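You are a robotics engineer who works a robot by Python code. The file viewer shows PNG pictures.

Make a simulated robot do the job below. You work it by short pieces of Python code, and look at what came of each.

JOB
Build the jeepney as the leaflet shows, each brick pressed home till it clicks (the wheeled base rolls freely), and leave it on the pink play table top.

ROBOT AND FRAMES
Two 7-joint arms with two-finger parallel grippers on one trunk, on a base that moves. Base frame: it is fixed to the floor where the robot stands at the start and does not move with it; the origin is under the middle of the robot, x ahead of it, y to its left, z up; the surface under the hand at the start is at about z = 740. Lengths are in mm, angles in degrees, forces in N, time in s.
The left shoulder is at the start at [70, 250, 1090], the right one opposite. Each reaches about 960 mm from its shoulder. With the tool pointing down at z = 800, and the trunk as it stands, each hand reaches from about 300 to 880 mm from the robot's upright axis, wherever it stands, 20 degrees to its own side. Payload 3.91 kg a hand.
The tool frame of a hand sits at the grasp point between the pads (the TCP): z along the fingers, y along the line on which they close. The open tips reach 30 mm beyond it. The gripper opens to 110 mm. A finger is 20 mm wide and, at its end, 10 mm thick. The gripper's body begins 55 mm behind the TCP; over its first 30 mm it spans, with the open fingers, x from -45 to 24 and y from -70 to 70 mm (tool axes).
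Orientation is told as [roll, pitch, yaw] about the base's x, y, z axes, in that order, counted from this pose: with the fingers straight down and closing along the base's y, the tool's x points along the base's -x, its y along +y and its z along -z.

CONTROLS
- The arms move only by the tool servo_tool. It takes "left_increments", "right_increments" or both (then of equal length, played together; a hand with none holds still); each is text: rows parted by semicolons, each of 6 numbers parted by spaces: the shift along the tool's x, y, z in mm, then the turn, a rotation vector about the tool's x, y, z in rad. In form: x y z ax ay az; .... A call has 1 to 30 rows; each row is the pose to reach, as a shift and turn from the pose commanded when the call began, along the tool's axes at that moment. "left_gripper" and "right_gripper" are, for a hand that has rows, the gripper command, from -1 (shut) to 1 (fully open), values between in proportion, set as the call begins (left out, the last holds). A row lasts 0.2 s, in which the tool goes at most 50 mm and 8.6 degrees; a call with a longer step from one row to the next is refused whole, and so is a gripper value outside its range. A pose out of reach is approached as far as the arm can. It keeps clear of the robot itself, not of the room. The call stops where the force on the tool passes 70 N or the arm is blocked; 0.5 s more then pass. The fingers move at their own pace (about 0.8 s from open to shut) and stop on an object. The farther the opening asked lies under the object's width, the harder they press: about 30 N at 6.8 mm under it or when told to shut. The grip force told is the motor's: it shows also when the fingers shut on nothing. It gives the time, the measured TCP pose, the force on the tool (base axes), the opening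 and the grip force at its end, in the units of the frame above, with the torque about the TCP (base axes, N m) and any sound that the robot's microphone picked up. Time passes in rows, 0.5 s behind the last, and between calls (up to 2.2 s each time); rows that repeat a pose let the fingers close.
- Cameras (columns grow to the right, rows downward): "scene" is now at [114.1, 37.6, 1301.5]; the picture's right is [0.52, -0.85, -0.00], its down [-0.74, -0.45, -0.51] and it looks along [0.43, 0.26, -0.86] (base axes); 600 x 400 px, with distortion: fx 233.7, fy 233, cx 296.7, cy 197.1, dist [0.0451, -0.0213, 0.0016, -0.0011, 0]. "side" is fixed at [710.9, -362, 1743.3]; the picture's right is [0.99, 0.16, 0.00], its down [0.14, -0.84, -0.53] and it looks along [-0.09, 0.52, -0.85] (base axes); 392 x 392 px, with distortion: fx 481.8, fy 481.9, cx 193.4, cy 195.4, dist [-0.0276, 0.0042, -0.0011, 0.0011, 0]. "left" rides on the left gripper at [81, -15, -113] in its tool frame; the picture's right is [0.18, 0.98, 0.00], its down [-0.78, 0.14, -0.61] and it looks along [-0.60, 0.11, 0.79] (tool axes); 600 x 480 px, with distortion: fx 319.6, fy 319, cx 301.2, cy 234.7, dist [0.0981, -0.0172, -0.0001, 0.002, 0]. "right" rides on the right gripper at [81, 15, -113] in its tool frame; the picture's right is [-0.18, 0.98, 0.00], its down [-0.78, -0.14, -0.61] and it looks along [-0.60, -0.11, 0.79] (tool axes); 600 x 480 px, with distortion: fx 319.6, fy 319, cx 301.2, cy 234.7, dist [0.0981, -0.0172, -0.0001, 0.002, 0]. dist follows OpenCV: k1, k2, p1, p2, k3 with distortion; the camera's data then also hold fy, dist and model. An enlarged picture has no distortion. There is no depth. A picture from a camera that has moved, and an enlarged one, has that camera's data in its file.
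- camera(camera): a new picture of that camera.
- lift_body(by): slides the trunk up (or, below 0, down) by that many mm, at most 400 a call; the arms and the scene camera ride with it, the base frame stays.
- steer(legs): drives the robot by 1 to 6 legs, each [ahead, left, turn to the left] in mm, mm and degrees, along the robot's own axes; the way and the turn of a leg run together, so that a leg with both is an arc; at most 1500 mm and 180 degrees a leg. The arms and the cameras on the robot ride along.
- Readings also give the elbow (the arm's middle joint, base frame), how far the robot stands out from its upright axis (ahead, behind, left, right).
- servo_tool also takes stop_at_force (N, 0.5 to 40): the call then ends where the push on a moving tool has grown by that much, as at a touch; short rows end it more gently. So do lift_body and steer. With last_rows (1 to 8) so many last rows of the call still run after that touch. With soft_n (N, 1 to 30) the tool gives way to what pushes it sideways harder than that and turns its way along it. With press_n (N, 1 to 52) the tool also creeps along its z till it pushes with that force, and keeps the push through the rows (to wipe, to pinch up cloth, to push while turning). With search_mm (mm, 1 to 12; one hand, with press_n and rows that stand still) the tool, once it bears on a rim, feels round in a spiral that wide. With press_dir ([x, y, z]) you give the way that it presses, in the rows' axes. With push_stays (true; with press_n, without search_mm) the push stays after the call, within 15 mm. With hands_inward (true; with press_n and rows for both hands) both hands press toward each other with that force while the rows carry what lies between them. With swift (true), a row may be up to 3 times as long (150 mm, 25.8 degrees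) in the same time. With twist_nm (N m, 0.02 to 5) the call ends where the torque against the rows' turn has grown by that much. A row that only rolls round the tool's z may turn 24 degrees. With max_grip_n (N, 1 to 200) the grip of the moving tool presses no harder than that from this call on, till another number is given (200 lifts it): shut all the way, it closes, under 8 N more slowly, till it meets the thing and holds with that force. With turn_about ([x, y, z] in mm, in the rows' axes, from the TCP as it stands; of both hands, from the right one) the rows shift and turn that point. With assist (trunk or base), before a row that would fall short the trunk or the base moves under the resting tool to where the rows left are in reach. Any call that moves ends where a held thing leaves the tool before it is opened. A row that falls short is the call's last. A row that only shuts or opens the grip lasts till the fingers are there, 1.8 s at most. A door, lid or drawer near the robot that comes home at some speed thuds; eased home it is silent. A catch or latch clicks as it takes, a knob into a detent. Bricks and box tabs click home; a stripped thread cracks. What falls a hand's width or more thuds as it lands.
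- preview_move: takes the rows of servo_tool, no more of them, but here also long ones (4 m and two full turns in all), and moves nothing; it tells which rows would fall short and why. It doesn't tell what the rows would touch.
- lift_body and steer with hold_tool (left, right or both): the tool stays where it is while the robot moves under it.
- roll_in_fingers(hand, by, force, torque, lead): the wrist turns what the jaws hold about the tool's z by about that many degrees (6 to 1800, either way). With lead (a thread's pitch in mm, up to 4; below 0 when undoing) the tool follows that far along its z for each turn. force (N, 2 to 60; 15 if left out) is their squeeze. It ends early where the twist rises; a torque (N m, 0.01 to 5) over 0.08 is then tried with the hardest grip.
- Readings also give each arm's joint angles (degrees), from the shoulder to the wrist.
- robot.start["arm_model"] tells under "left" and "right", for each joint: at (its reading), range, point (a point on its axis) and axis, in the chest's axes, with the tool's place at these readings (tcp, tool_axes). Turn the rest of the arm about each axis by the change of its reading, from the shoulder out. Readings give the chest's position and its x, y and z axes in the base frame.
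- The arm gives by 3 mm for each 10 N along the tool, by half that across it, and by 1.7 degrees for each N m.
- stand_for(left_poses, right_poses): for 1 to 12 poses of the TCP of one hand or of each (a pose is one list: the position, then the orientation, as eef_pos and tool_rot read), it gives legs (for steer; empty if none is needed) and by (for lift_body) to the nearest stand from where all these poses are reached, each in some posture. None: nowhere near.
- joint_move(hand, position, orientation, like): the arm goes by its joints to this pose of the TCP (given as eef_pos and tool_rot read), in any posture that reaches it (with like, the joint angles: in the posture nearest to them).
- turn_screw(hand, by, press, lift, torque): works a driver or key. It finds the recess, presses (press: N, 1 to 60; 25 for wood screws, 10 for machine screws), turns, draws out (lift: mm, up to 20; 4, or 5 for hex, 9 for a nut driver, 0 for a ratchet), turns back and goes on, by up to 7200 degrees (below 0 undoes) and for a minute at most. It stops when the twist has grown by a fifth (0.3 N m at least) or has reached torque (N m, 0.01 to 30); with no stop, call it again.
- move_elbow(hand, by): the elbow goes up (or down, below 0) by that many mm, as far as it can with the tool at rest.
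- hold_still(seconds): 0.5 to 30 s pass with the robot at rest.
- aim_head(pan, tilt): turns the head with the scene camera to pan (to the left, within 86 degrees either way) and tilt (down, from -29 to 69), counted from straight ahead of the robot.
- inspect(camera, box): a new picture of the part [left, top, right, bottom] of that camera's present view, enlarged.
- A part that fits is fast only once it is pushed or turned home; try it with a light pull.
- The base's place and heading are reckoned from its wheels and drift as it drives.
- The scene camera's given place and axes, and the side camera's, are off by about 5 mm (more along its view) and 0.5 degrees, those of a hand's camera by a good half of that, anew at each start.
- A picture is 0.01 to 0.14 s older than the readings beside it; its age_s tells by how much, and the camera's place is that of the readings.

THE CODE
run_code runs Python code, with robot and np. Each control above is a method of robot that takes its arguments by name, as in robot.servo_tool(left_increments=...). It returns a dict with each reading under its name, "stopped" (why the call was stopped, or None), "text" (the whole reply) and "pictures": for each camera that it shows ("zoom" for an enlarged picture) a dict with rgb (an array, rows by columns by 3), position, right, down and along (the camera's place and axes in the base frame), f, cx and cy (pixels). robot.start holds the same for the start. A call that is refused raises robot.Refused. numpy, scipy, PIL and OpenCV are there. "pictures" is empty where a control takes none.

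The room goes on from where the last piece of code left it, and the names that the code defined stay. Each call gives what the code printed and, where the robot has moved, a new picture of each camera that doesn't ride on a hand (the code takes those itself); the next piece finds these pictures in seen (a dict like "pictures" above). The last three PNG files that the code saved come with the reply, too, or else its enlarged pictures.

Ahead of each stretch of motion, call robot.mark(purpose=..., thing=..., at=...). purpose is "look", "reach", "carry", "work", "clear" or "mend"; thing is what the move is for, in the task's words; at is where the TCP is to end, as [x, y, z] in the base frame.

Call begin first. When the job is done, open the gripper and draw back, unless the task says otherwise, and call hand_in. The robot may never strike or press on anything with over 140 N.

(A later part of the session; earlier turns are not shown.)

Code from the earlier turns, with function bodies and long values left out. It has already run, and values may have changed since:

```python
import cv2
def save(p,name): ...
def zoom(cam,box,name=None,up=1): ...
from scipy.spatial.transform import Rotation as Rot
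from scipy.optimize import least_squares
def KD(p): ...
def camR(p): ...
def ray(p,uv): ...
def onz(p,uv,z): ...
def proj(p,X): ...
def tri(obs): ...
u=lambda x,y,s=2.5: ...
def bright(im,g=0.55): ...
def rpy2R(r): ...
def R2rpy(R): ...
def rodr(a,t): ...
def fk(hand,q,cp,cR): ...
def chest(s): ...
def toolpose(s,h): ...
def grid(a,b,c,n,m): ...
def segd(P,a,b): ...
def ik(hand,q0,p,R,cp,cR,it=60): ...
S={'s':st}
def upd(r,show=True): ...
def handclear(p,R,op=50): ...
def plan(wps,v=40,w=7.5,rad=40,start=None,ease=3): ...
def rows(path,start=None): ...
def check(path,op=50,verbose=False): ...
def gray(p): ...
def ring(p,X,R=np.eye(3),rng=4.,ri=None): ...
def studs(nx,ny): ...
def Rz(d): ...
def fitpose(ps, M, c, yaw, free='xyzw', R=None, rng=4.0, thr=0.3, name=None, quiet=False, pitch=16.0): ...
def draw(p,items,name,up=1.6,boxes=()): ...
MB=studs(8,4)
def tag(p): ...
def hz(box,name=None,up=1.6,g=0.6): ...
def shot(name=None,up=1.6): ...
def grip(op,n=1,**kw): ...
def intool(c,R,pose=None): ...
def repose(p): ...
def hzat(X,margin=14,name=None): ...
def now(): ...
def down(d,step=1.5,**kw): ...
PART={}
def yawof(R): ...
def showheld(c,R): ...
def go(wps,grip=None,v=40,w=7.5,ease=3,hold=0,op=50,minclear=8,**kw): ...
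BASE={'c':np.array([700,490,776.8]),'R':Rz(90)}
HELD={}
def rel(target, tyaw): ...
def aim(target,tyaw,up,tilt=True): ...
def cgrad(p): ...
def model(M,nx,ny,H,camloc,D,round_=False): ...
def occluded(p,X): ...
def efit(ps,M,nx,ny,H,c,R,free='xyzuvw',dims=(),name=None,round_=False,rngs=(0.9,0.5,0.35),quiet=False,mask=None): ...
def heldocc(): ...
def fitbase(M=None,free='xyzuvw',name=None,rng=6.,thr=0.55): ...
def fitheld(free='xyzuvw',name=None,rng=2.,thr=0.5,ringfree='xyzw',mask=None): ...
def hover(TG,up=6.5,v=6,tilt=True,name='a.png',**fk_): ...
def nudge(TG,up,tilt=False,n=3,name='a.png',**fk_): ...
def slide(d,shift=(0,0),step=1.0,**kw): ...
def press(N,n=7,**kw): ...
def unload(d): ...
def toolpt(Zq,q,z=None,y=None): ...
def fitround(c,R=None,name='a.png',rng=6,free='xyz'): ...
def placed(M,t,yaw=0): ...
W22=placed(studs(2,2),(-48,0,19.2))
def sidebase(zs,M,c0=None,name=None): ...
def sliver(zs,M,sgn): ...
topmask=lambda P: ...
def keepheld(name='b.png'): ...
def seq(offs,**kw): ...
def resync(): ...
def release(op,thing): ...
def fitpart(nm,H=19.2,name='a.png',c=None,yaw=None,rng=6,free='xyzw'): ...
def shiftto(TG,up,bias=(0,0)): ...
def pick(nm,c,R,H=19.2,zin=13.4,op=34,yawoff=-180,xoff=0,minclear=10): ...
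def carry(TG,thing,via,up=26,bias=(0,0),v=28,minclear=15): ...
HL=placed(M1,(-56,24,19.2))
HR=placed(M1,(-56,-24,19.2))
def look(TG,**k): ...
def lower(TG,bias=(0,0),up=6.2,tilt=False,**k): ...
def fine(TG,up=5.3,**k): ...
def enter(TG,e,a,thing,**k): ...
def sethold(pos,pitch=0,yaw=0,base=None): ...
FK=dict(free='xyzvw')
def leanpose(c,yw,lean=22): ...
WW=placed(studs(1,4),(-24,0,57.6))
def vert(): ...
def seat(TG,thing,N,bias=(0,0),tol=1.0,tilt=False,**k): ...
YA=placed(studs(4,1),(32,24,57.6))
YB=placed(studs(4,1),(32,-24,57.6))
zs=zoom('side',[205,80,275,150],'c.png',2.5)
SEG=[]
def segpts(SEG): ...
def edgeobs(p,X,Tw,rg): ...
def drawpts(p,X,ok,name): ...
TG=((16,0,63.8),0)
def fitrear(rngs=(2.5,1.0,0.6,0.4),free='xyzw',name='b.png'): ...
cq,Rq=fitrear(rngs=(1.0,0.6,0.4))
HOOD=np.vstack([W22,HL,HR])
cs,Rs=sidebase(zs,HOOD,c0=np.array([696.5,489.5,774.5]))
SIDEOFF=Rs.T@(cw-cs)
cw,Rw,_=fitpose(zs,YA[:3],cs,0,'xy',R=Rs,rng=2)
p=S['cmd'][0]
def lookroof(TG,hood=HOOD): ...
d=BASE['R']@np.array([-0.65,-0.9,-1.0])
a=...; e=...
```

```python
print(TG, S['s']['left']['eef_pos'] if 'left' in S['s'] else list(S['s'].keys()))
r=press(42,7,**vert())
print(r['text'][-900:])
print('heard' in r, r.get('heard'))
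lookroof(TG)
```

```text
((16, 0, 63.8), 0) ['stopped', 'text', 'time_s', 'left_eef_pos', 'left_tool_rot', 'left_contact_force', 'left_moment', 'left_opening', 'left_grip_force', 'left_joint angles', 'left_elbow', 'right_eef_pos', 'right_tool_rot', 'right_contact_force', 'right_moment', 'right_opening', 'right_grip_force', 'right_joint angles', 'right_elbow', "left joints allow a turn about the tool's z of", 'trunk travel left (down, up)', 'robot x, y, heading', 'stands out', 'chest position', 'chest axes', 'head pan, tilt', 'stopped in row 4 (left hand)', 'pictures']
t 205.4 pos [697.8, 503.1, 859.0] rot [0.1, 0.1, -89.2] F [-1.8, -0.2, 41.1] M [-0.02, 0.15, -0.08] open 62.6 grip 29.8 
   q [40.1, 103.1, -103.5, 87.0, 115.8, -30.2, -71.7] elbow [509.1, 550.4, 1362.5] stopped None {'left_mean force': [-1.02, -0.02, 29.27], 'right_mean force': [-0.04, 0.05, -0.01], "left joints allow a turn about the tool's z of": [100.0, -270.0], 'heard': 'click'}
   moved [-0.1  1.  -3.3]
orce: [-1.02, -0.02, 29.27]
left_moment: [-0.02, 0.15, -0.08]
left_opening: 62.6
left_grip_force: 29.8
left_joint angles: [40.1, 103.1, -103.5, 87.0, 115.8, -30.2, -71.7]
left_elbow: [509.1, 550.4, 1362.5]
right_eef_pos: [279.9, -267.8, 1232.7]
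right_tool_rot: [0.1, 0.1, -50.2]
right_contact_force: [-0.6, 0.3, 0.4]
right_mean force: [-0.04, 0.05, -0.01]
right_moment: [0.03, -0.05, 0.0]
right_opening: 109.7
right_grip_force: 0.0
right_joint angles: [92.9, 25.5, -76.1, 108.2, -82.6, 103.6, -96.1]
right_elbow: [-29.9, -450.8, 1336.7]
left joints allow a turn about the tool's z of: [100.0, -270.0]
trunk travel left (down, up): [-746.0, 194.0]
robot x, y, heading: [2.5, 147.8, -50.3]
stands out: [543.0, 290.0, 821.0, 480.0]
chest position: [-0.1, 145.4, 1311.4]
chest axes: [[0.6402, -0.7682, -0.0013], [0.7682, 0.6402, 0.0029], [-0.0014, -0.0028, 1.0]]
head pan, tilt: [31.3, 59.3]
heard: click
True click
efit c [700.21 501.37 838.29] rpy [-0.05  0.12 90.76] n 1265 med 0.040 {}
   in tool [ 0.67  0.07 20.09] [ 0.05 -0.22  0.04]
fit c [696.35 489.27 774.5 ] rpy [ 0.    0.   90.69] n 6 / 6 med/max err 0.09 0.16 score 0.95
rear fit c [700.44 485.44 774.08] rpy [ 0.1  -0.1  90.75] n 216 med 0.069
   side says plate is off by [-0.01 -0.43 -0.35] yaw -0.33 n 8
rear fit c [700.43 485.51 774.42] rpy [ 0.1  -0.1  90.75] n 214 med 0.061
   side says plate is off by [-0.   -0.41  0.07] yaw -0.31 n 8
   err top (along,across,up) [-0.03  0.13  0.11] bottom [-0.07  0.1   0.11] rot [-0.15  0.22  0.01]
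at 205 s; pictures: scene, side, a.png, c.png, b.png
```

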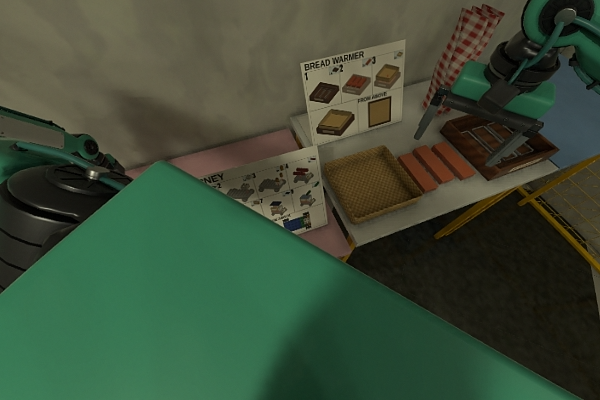

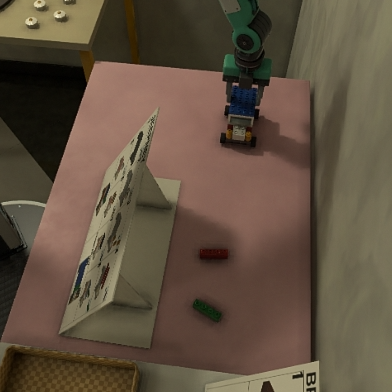

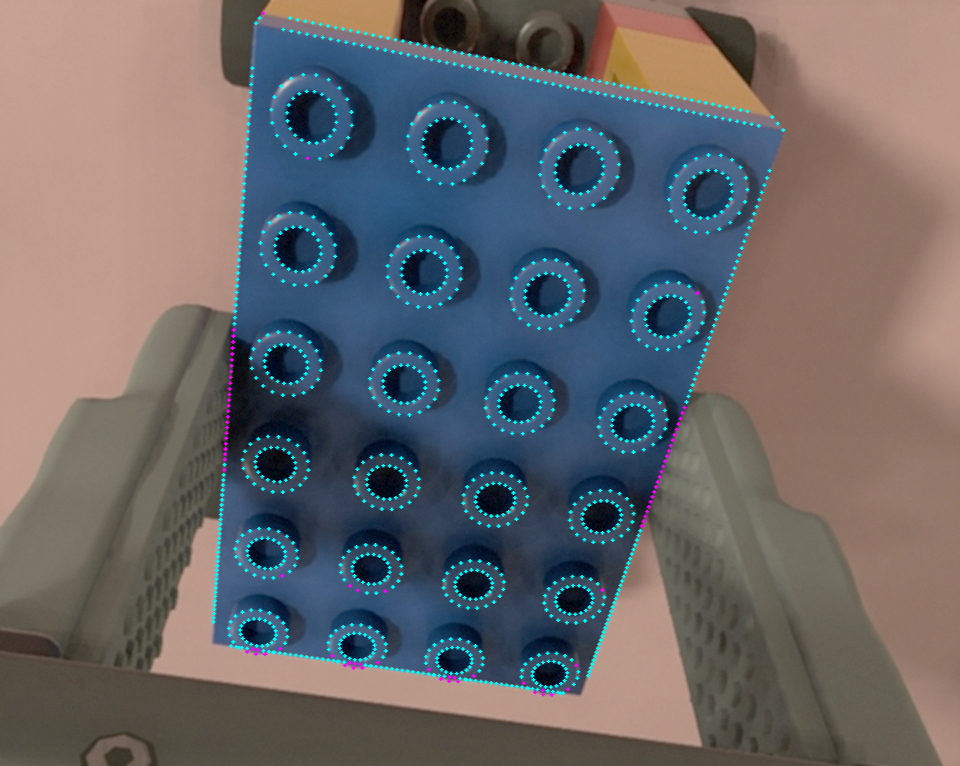

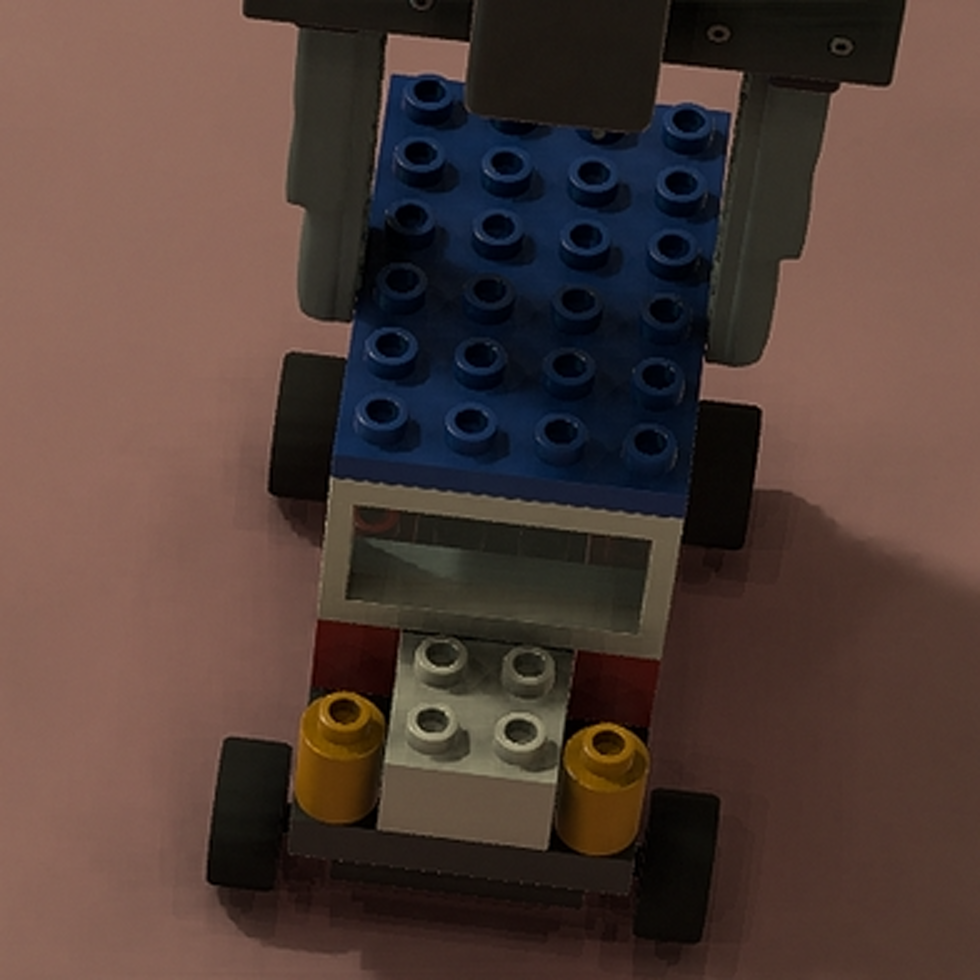

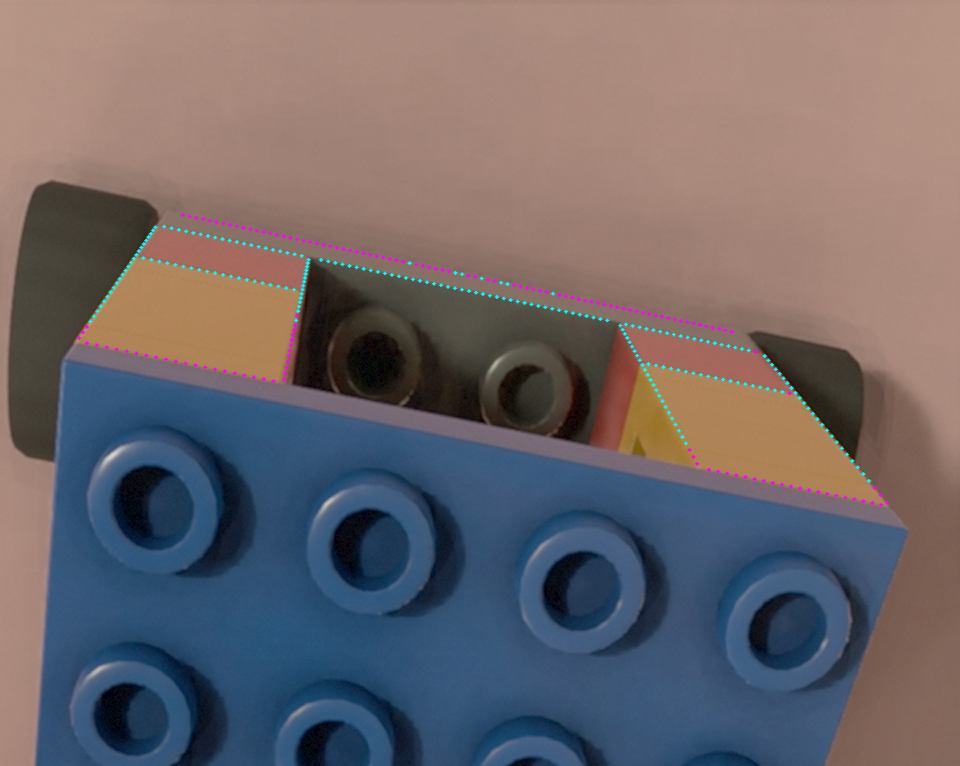

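```python
import inspect as I_
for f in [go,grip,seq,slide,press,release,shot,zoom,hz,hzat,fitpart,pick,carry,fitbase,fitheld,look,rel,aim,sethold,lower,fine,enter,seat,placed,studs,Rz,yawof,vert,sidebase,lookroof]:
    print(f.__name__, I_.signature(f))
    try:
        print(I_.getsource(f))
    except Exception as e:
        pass
print(PART['green'])
print({k:(v if not hasattr(v,'shape') or v.size<20 else v.shape) for k,v in BASE.items()})
print({k:(v if not hasattr(v,'shape') or v.size<20 else v.shape) for k,v in HELD.items()})
zoom('side',[180,285,240,335],'g.png',1)
```

```text
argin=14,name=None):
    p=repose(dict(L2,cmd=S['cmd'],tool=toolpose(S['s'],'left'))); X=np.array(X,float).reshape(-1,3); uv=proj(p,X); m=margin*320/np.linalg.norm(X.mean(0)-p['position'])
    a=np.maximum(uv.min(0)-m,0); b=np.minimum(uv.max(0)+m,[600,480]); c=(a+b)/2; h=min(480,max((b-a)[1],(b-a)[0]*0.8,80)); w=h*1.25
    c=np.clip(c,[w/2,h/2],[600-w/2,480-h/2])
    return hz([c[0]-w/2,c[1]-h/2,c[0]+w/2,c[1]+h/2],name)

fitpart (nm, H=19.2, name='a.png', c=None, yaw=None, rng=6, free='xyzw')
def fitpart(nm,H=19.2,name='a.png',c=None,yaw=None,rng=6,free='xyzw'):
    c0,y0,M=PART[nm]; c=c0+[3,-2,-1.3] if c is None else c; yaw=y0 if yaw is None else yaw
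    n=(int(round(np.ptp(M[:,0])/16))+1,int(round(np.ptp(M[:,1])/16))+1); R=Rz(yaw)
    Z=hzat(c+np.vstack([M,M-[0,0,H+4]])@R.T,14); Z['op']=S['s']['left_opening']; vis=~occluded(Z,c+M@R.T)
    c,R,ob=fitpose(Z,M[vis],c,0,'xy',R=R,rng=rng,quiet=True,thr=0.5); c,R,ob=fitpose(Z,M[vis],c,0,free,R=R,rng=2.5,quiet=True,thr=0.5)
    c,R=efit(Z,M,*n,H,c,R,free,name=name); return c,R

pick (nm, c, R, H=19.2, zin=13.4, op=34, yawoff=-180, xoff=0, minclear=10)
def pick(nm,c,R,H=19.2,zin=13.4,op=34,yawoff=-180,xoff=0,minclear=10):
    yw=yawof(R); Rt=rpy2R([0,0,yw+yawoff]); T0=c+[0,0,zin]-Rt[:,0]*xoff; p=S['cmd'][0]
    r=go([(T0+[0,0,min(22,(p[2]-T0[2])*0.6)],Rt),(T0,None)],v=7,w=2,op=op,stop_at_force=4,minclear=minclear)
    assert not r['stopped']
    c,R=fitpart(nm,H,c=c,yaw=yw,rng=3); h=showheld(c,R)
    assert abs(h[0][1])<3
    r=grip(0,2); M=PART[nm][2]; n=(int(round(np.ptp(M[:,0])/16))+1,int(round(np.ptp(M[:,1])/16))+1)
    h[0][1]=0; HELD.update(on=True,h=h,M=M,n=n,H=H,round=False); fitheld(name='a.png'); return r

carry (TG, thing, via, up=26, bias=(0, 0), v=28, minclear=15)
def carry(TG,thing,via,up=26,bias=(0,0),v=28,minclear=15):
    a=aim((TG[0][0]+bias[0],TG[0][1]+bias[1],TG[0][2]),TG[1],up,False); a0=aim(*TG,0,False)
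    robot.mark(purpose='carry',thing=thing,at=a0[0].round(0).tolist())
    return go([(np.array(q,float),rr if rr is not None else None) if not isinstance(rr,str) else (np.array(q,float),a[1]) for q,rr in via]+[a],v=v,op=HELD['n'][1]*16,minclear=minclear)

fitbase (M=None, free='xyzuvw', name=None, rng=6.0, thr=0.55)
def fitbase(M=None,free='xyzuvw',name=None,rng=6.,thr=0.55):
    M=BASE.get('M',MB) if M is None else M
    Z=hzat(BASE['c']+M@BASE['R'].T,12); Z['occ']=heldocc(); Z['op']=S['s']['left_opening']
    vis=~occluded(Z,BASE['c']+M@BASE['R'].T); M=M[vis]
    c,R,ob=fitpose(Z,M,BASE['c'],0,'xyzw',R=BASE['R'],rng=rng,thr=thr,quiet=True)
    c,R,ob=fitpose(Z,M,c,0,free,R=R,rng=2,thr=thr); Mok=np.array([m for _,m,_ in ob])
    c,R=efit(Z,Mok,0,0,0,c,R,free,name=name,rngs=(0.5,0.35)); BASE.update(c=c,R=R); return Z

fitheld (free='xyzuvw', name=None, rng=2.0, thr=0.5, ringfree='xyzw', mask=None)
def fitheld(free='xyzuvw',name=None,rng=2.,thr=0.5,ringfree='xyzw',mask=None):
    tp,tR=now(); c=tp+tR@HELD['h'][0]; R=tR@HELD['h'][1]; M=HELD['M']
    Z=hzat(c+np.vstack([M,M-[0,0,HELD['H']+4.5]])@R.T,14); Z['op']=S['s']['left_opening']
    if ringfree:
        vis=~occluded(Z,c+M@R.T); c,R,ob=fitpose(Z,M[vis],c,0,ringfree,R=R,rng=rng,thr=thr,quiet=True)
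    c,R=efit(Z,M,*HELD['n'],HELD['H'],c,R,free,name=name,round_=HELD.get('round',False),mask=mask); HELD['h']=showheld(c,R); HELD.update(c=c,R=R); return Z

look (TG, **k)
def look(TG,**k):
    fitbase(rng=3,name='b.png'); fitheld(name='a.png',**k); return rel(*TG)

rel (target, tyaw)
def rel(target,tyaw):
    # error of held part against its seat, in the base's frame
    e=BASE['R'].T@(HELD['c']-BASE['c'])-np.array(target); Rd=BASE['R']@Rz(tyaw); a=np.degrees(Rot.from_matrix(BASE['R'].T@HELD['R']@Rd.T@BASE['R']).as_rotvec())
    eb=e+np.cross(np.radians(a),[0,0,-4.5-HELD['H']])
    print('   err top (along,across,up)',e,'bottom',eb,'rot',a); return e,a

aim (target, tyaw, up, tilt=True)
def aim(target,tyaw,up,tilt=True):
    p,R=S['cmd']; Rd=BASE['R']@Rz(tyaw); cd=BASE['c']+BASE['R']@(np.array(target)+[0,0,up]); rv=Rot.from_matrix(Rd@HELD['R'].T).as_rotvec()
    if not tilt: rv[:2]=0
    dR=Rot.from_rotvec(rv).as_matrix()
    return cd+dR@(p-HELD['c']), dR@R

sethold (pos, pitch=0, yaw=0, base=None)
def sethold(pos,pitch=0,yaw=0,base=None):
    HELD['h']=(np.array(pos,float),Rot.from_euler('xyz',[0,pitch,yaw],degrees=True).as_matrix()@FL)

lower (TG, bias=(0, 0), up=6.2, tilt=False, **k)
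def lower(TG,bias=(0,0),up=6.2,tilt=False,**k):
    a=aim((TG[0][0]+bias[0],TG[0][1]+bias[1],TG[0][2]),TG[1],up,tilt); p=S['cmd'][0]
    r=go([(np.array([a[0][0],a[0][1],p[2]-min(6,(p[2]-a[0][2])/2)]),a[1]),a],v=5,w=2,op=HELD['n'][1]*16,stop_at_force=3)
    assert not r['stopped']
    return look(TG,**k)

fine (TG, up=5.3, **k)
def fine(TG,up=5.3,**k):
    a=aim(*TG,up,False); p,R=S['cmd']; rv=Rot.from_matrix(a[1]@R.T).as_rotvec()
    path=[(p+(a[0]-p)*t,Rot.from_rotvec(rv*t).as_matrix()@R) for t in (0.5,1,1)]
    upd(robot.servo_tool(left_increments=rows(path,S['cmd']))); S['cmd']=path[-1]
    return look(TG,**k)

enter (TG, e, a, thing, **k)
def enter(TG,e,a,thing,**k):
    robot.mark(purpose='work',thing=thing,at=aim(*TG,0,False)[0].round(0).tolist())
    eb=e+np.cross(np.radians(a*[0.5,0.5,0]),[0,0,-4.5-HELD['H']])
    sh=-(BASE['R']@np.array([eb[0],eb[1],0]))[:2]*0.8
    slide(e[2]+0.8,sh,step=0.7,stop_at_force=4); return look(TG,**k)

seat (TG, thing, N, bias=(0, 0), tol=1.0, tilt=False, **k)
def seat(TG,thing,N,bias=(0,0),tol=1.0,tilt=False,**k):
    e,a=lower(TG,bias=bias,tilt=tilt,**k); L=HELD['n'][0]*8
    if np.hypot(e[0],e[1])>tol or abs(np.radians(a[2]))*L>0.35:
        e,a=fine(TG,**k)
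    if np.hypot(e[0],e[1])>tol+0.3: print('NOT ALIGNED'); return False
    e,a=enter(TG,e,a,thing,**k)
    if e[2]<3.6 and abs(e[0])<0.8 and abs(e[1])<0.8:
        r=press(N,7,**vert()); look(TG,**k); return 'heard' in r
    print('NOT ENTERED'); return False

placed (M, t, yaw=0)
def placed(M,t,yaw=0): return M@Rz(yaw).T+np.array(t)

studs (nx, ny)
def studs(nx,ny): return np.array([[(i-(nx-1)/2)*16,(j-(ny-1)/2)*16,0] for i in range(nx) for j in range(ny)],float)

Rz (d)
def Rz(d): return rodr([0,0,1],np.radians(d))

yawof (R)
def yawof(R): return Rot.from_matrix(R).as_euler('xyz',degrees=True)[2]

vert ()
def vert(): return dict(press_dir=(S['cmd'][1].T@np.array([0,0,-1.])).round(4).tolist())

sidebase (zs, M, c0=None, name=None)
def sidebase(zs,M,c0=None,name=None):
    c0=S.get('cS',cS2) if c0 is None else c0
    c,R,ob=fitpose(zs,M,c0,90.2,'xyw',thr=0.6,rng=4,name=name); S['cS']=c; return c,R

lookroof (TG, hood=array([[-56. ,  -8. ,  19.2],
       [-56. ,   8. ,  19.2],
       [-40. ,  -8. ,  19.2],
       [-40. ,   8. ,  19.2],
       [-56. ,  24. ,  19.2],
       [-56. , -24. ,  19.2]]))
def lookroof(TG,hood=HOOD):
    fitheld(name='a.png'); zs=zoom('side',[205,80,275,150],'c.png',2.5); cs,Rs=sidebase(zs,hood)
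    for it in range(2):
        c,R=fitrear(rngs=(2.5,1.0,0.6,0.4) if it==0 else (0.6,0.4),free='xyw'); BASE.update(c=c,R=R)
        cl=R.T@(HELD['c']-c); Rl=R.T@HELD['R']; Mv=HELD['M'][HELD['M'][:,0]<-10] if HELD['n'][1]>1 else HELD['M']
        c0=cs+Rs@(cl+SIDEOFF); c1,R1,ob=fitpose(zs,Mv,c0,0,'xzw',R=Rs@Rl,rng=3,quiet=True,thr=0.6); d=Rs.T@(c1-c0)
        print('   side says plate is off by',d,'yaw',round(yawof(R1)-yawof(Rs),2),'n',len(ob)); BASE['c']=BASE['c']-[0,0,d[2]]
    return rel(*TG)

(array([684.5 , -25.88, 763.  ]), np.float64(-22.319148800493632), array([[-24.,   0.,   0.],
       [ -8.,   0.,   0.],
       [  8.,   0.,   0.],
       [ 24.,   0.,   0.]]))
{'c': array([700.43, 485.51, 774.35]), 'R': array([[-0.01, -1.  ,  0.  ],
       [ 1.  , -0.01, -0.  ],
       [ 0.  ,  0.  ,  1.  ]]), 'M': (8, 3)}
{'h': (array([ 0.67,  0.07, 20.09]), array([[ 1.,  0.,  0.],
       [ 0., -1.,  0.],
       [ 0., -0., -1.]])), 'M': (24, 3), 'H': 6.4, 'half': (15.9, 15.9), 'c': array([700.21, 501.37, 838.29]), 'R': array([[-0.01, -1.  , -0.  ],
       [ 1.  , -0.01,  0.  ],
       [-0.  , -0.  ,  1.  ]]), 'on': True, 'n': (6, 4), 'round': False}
at 205 s; pictures: g.png
```

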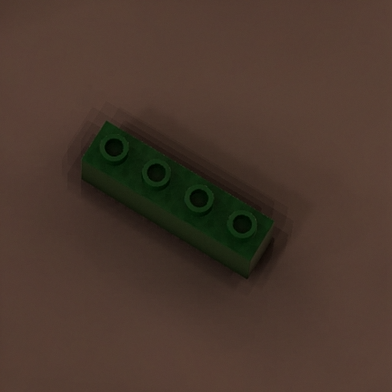

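```python
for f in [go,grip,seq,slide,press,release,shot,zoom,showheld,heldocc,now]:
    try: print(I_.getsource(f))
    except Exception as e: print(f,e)
print(FK, S['cmd'][0], Rot.from_matrix(S['cmd'][1]).as_euler('xyz',degrees=True))
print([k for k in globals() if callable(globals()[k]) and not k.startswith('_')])
```

```text
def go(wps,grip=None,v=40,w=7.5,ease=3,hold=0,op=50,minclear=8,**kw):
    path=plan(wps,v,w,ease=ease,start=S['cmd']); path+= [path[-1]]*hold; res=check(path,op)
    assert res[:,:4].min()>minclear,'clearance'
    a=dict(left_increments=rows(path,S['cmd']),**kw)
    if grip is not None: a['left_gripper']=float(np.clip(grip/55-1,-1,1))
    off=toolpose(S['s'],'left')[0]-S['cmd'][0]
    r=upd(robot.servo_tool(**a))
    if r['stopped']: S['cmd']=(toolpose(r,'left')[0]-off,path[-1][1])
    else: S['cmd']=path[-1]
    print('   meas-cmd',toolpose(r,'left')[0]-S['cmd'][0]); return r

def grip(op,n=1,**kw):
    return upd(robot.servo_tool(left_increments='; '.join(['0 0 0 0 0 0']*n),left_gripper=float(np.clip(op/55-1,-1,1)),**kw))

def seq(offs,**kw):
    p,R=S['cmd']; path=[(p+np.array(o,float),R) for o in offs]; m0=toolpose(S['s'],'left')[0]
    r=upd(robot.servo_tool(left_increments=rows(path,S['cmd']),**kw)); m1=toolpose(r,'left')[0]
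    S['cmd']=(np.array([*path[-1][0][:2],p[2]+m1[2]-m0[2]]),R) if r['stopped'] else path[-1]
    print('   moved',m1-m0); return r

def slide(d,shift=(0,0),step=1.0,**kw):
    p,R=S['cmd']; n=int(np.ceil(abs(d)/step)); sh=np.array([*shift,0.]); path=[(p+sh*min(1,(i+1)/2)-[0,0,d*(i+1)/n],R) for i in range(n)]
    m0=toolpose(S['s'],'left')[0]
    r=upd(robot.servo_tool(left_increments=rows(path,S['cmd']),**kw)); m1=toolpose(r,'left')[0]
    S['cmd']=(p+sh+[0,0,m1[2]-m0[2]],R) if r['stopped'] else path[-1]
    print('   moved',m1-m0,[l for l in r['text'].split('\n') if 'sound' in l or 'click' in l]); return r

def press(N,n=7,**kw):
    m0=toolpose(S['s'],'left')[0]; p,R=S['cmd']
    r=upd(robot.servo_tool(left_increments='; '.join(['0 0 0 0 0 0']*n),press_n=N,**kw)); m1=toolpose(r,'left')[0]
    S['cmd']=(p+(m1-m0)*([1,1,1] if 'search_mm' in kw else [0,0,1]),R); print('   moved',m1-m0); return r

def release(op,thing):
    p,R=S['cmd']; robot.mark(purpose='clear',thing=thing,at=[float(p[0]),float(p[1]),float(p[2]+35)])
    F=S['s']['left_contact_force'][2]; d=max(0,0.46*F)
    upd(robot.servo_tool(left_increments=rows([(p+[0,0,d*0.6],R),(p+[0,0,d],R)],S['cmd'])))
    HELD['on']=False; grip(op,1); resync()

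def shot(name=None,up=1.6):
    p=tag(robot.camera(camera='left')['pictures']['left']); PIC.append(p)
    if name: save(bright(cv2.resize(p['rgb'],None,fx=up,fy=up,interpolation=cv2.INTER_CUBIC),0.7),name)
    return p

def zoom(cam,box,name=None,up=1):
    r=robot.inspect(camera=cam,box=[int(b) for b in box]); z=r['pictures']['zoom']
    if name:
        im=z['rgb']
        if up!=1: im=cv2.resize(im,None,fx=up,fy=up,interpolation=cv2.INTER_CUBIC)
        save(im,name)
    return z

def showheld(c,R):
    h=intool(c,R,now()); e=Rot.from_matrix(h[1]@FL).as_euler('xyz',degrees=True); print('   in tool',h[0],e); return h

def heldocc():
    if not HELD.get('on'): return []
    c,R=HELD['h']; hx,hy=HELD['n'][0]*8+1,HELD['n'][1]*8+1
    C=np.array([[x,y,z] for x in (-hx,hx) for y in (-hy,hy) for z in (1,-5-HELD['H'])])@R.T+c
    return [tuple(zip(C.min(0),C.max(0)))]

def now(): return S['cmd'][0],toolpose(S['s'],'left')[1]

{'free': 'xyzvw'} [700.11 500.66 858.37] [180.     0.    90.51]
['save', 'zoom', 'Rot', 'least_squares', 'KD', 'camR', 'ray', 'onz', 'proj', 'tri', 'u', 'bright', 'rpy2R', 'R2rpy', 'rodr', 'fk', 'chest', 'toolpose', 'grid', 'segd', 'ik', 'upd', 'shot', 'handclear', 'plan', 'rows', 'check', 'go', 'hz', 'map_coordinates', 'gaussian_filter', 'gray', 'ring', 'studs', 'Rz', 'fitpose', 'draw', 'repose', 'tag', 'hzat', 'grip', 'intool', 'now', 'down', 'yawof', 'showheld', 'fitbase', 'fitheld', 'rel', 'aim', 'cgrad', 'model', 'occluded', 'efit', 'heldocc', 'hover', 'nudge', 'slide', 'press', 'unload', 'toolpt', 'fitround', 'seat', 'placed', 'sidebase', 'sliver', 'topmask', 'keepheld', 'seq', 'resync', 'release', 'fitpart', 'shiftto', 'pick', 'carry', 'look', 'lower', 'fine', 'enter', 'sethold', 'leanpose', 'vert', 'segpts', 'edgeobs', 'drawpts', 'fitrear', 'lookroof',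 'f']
at 205 s; pictures: none, as the robot has not moved
```

```python
cg=np.array([687.5,-28,761.7]); Rg=rpy2R([0,0,-22.3-90])
wp=[(S['cmd'][0]+[0,0,40],None),(np.array([697,400,905.]),None),(np.array([689,40,850.]),Rg),(cg+[0,0,52],Rg)]
path=plan(wp,36,7.5,ease=3,start=S['cmd']); print(len(path)); res=check(path,84); print(res.min(0))
print(robot.preview_move(left_increments=rows(path,S['cmd']))['text'][:600])
```

```text
19
rows 19 clear upper/fore/hand/wall [101.  74.  80. 121.] ikerr 0.0 q end [ 50.  53. -76.  80.  70. -67. -35.] elbow [ 597.  299. 1152.]
[101.46  73.58  79.89 120.67   0.  ]
every row is in reach
at 205 s; pictures: scene, side
```

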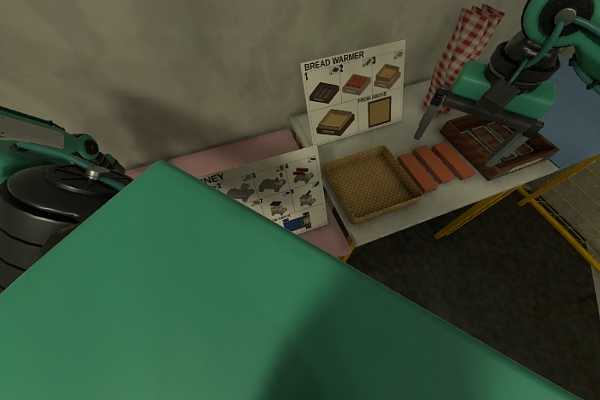

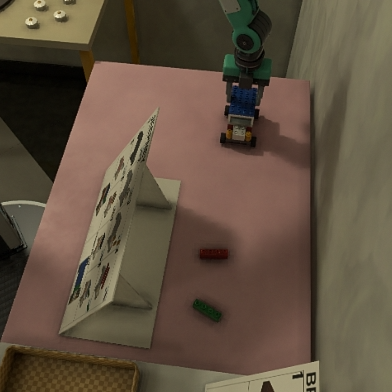

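```python
release(84,'blue roof plate')
go([(S['cmd'][0]+[0,0,24],None)],v=9,op=84,stop_at_force=5)
# roof pose for later, from where the hand passes anyway
BASE['M']=placed(studs(6,4),(16,0,63.8))
c_old=BASE['c'].copy(); fitbase(rng=3,name='b.png'); print(BASE['c']-c_old, yawof(BASE['R']))
robot.mark(purpose='reach',thing='green 1x4 brick',at=(cg+[0,0,11]).round(0).tolist())
p=S['cmd'][0]
go([(np.array([p[0],p[1]-45,p[2]+14]),None),(np.array([697,380,900.]),None),(np.array([689,40,845.]),Rg),(cg+[0,0,52],Rg)],v=34,op=84,minclear=20)
c,R=fitpart('green',c=cg,yaw=-22.3); showheld(c,R)
```

```text
t 206.3 pos [698.6, 501.3, 859.6] rot [-0.3, 0.1, -89.3] F [0.2, 0.0, -1.1] M [0.04, 0.01, -0.03] open 62.6 grip 30.1 
   q [39.6, 104.0, -102.7, 88.5, 114.5, -30.3, -70.3] elbow [507.9, 552.3, 1368.4] stopped None {"left joints allow a turn about the tool's z of": [100.0, -270.0]}
t 206.9 pos [698.7, 501.9, 861.7] rot [-0.5, 0.0, -89.2] F [-1.0, 0.6, 0.1] M [0.0, 0.02, 0.02] open 83.9 grip 0.0 
   q [39.7, 104.1, -102.6, 88.5, 114.6, -30.6, -70.5] elbow [506.2, 549.0, 1369.5] stopped None {'left_mean force': [-0.25, -0.35, -0.39], 'right_mean force': [0.11, 0.04, -0.66], "left joints allow a turn about the tool's z of": [100.0, -270.0]}
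   resync [-0.11  0.44  2.33]
rows 5 clear upper/fore/hand/wall [323. 213. 194. 121.] ikerr 0.0 q end [  40.  106. -100.   90.  113.  -33.  -70.] elbow [ 499.  554. 1381.]
t 208.5 pos [698.0, 501.7, 884.2] rot [-0.5, 0.1, -89.2] F [0.2, -0.9, 0.6] M [-0.01, 0.02, -0.01] open 83.9 grip 0.0 
   q [39.7, 106.9, -100.3, 90.6, 113.4, -32.9, -69.7] elbow [496.8, 554.3, 1383.6] stopped None {"left joints allow a turn about the tool's z of": [100.0, -270.0]}
   meas-cmd [-2.   0.6 -0.5]
fit c [698.95 485.95 776.07] rpy [ 0.17  0.03 90.82] n 24 / 24 med/max err 0.05 0.13 score 0.97
efit c [699.05 486.04 776.04] rpy [ 0.11 -0.09 90.83] n 945 med 0.035 {}
[-1.27  0.09 -0.64] 90.82522504538358
rows 18 clear upper/fore/hand/wall [100.  75.  80. 121.] ikerr 0.0 q end [ 49.  53. -75.  81.  69. -68. -34.] elbow [ 603.  303. 1148.]
t 212.6 pos [685.6, -26.5, 814.7] rot [-0.1, -0.2, -112.1] F [0.5, -0.1, 0.1] M [0.03, -0.02, 0.0] open 83.9 grip 0.0 
   q [49.1, 54.0, -75.1, 82.3, 68.5, -68.2, -32.6] elbow [602.3, 308.2, 1151.7] stopped None {"left joints allow a turn about the tool's z of": [140.0, -210.0]}
   meas-cmd [-1.9  1.5  1. ]
efit c [687.53 -29.31 760.97] rpy [  0.     0.   -22.37] n 404 med 0.045 {}
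   in tool [-1.02  0.61 52.74] [ 0.2   0.1  90.27]
at 213 s; pictures: scene, side, b.png, a.png
```

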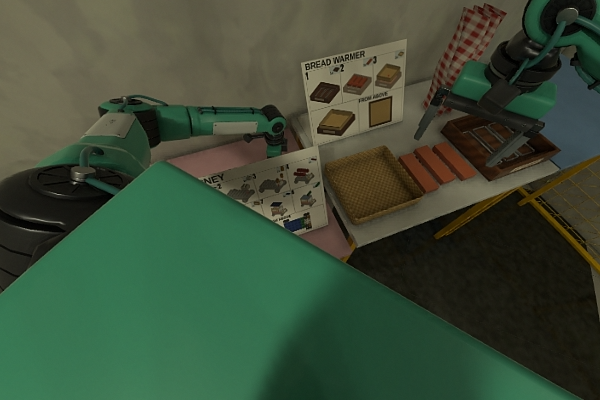

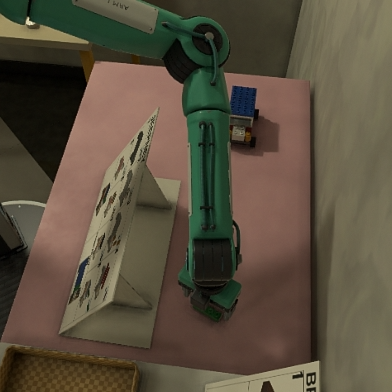

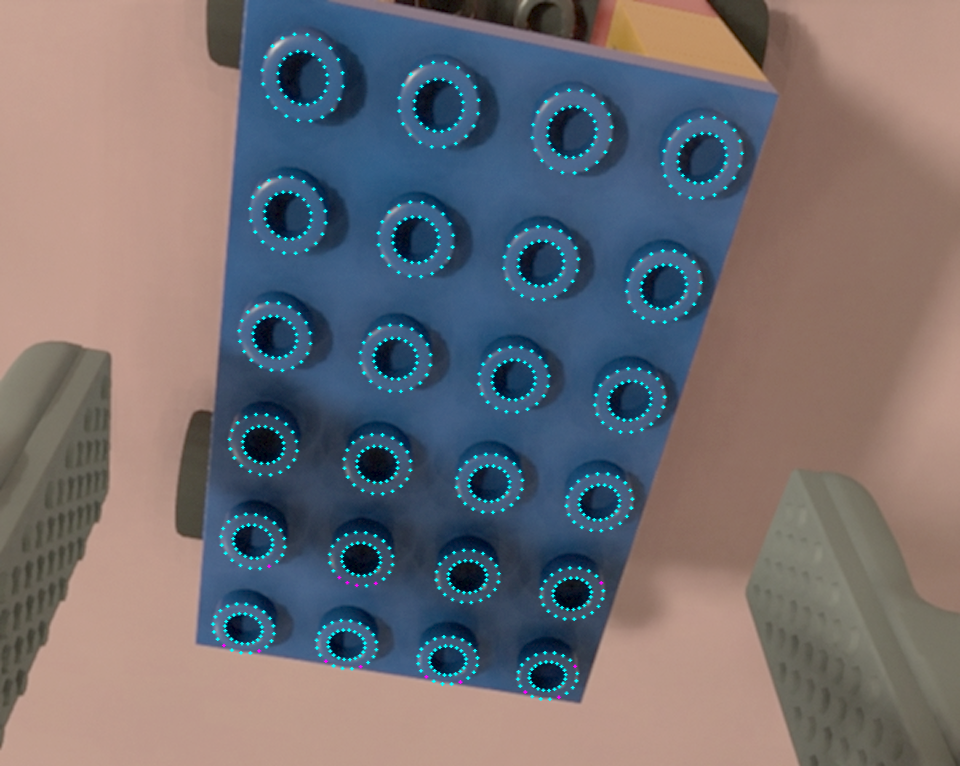

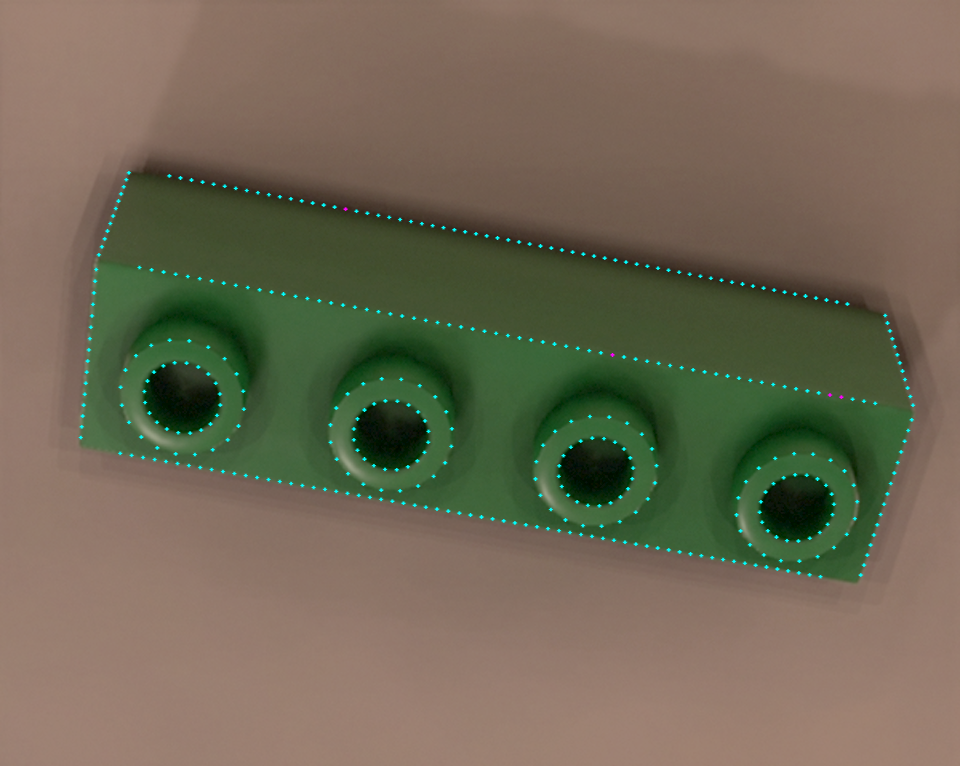

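```python
r=pick('green',c,R,H=19.2,zin=11.5,op=84,yawoff=-90)
```

```text
rows 8 clear upper/fore/hand/wall [ 80.  57.  69. 149.] ikerr 0.0 q end [ 47.  50. -76.  75.  68. -64. -35.] elbow [ 595.  288. 1130.]
t 214.9 pos [686.9, -27.9, 774.0] rot [-0.1, -0.2, -112.0] F [-0.7, 0.5, 0.1] M [0.01, -0.02, 0.01] open 83.9 grip 0.0 
   q [47.3, 50.9, -76.9, 76.7, 68.0, -64.0, -34.1] elbow [593.8, 293.9, 1134.8] stopped None {"left joints allow a turn about the tool's z of": [140.0, -270.0]}
   meas-cmd [-0.63  1.41  1.53]
efit c [687.83 -29.65 761.64] rpy [  0.     0.   -22.21] n 373 med 0.058 {}
   in tool [-0.16  0.43 10.83] [ 0.2   0.1  90.21]
t 216.1 pos [685.7, -28.9, 773.6] rot [-0.3, -0.2, -112.1] F [-0.1, -0.4, -0.3] M [0.01, -0.01, 0.0] open 63.3 grip 30.1 
   q [47.4, 50.8, -76.8, 76.4, 68.3, -64.2, -34.5] elbow [596.4, 293.0, 1135.3] stopped None {'left_mean force': [-0.07, 0.02, -0.14], 'right_mean force': [0.29, 0.14, -0.07], "left joints allow a turn about the tool's z of": [140.0, -270.0]}
efit c [687.31 -29.95 761.55] rpy [ -0.49  -0.1  -22.18] n 366 med 0.051 {}
   in tool [-0.63  0.1  10.92] [-0.29  0.4  90.08]
at 216 s; pictures: scene, side, a.png
```

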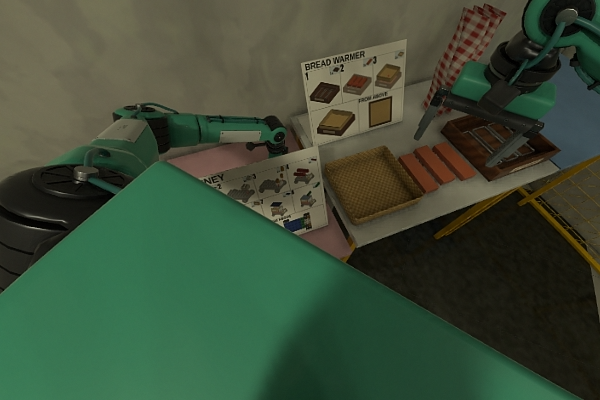

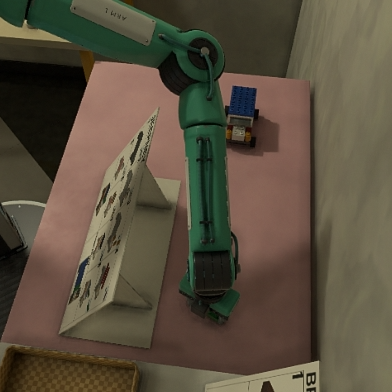

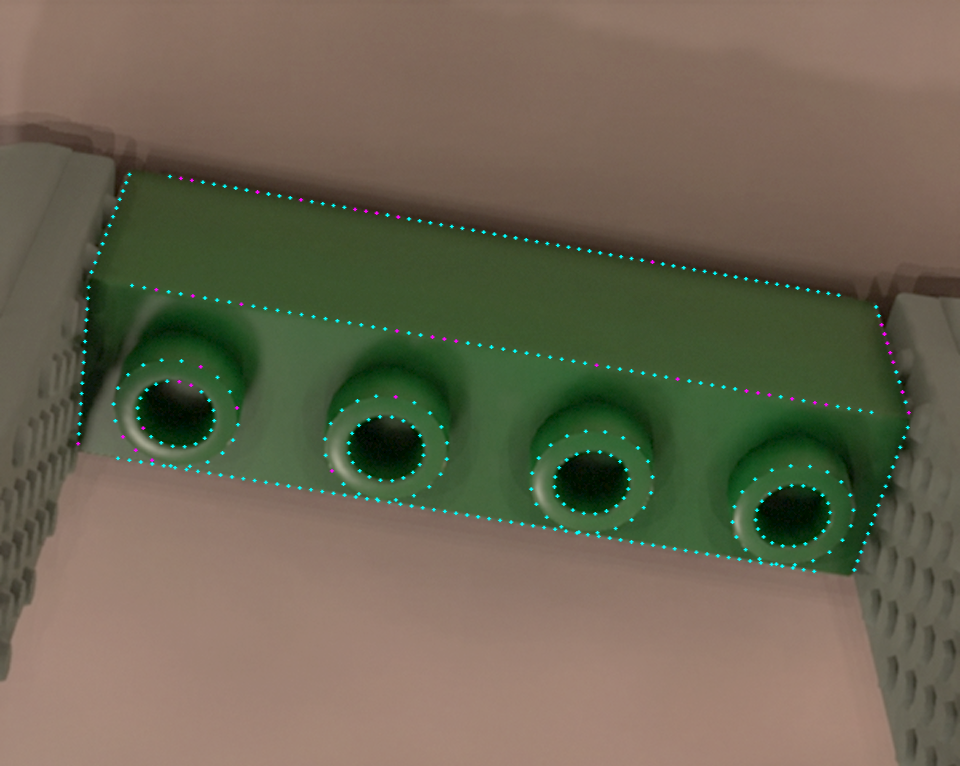

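```python
z=zoom('scene',[262,178,332,238]); save(bright(cv2.resize(z['rgb'],None,fx=2,fy=2,interpolation=cv2.INTER_CUBIC),0.7),'l1.png')
z=zoom('scene',[200,140,335,240]); save(bright(cv2.resize(z['rgb'],None,fx=2,fy=2,interpolation=cv2.INTER_CUBIC),0.7),'l2.png')
import os; print(sorted(os.listdir('.'))[:80], os.getcwd())
```

```text
['.link', '.mark', '.new', '.shown', 'a.png', 'b.png', 'c.png', 'g.png', 'l1.png', 'l2.png', 'now.json', 'pics', 'printed.txt'] /workdir/runs/start0
at 216 s; pictures: l1.png, l2.png
```

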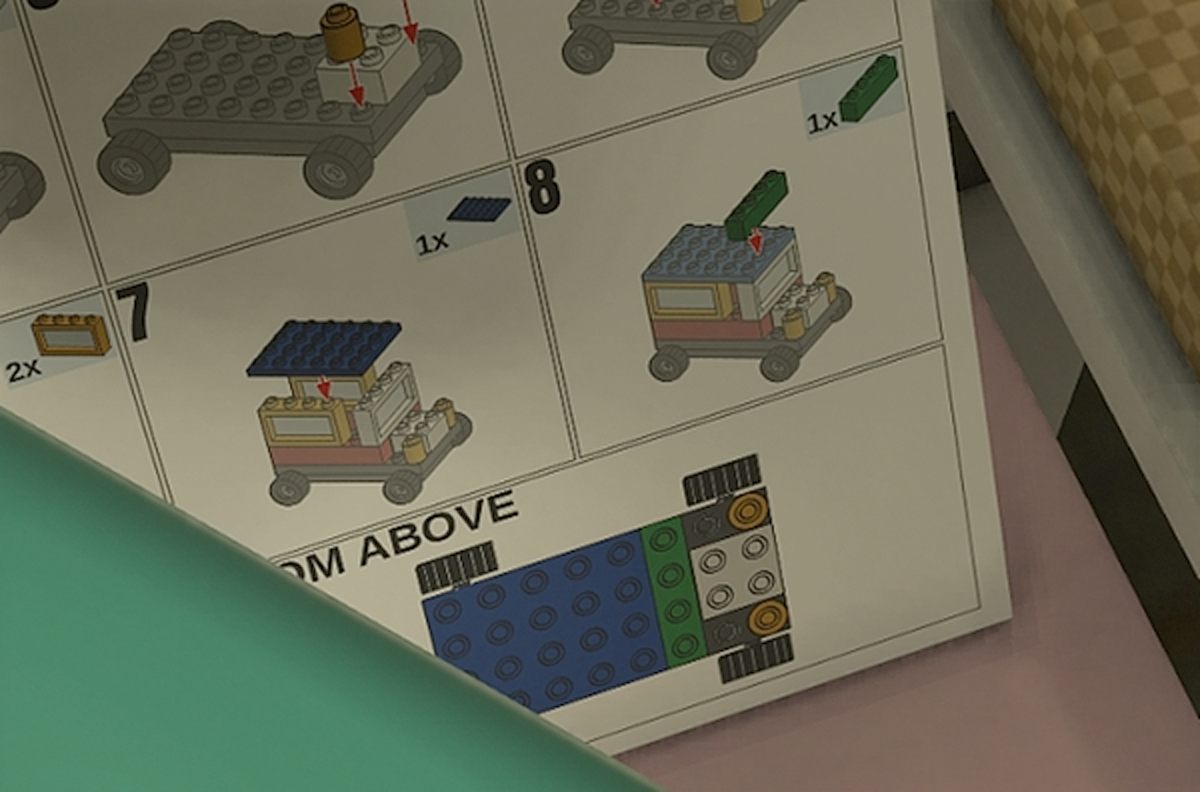

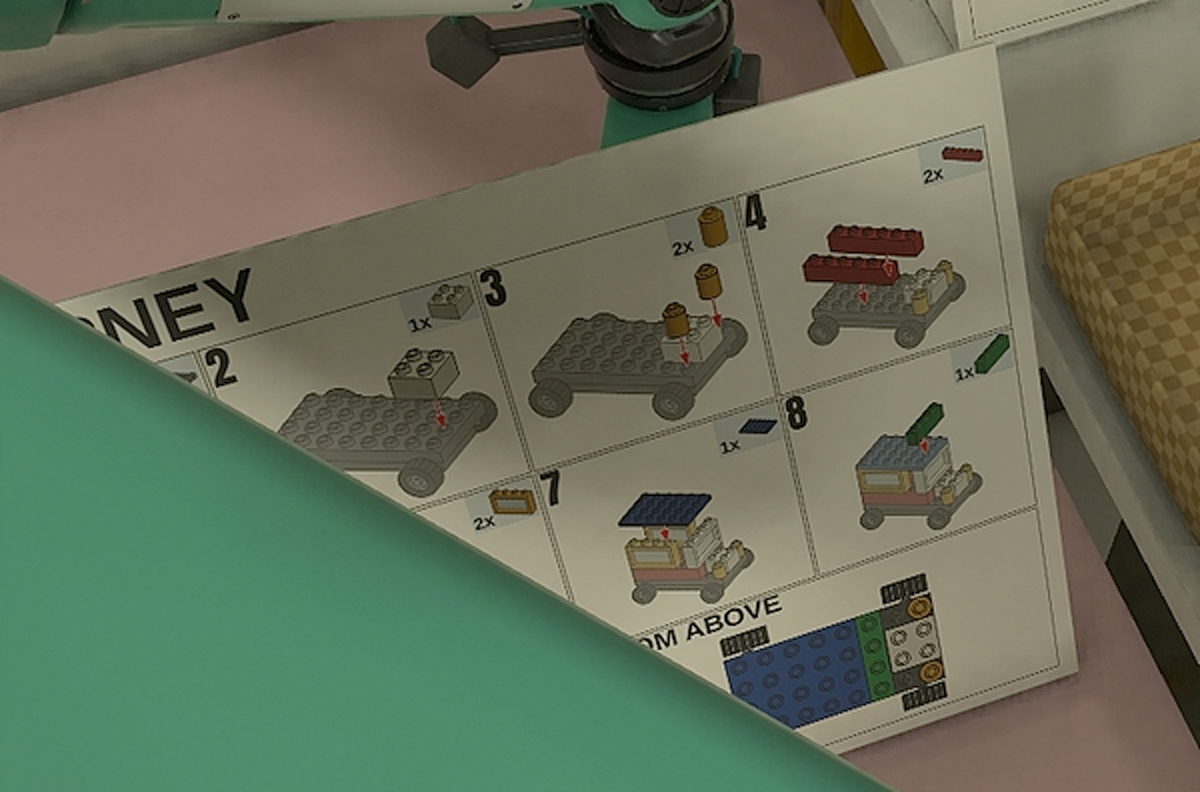

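```python
TG=((-24,0,83.0),-90)
p=S['cmd'][0]
r=carry(TG,'green 1x4 brick',[(p+[0,2,30],None),((690,50,865),None),((698,360,908),'end')],up=24,v=30)
BASE['M']=placed(studs(6,4),(16,0,63.8)); BASE['M']=BASE['M'][BASE['M'][:,0]>-20]
fitbase(rng=6,name='b.png'); fitheld(name='a.png'); rel(*TG)
shot('c.png')
```

```text
rows 21 clear upper/fore/hand/wall [ 85.  60.  78. 123.] ikerr 0.0 q end [ 36. 106. -94.  94. 107. -34. -61.] elbow [ 503.  547. 1386.]
t 220.6 pos [695.9, 463.4, 894.8] rot [-0.3, 0.0, -89.2] F [0.7, -0.1, -0.3] M [-0.03, -0.01, 0.01] open 63.3 grip 29.8 
   q [37.1, 106.9, -94.5, 95.3, 106.0, -34.4, -59.8] elbow [499.3, 548.4, 1389.8] stopped None {"left joints allow a turn about the tool's z of": [110.0, -270.0]}
   meas-cmd [-3.65  0.85  0.88]
fit c [701.22 486.09 774.53] rpy [-0.29 -0.1  90.83] n 16 / 20 med/max err 0.05 0.14 score 0.97
efit c [700.86 486.   774.74] rpy [ 0.09 -0.07 90.79] n 640 med 0.036 {}
efit c [699.59 461.89 882.99] rpy [-0.11  0.06  0.6 ] n 392 med 0.034 {}
   in tool [-0.66  0.08 10.93] [-0.11  0.24 90.2 ]
   err top (along,across,up) [ 0.03  1.78 25.27] bottom [-0.04  1.77 25.27] rot [-0.03  0.17 -0.19]
at 221 s; pictures: scene, side, b.png, a.png, c.png
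```

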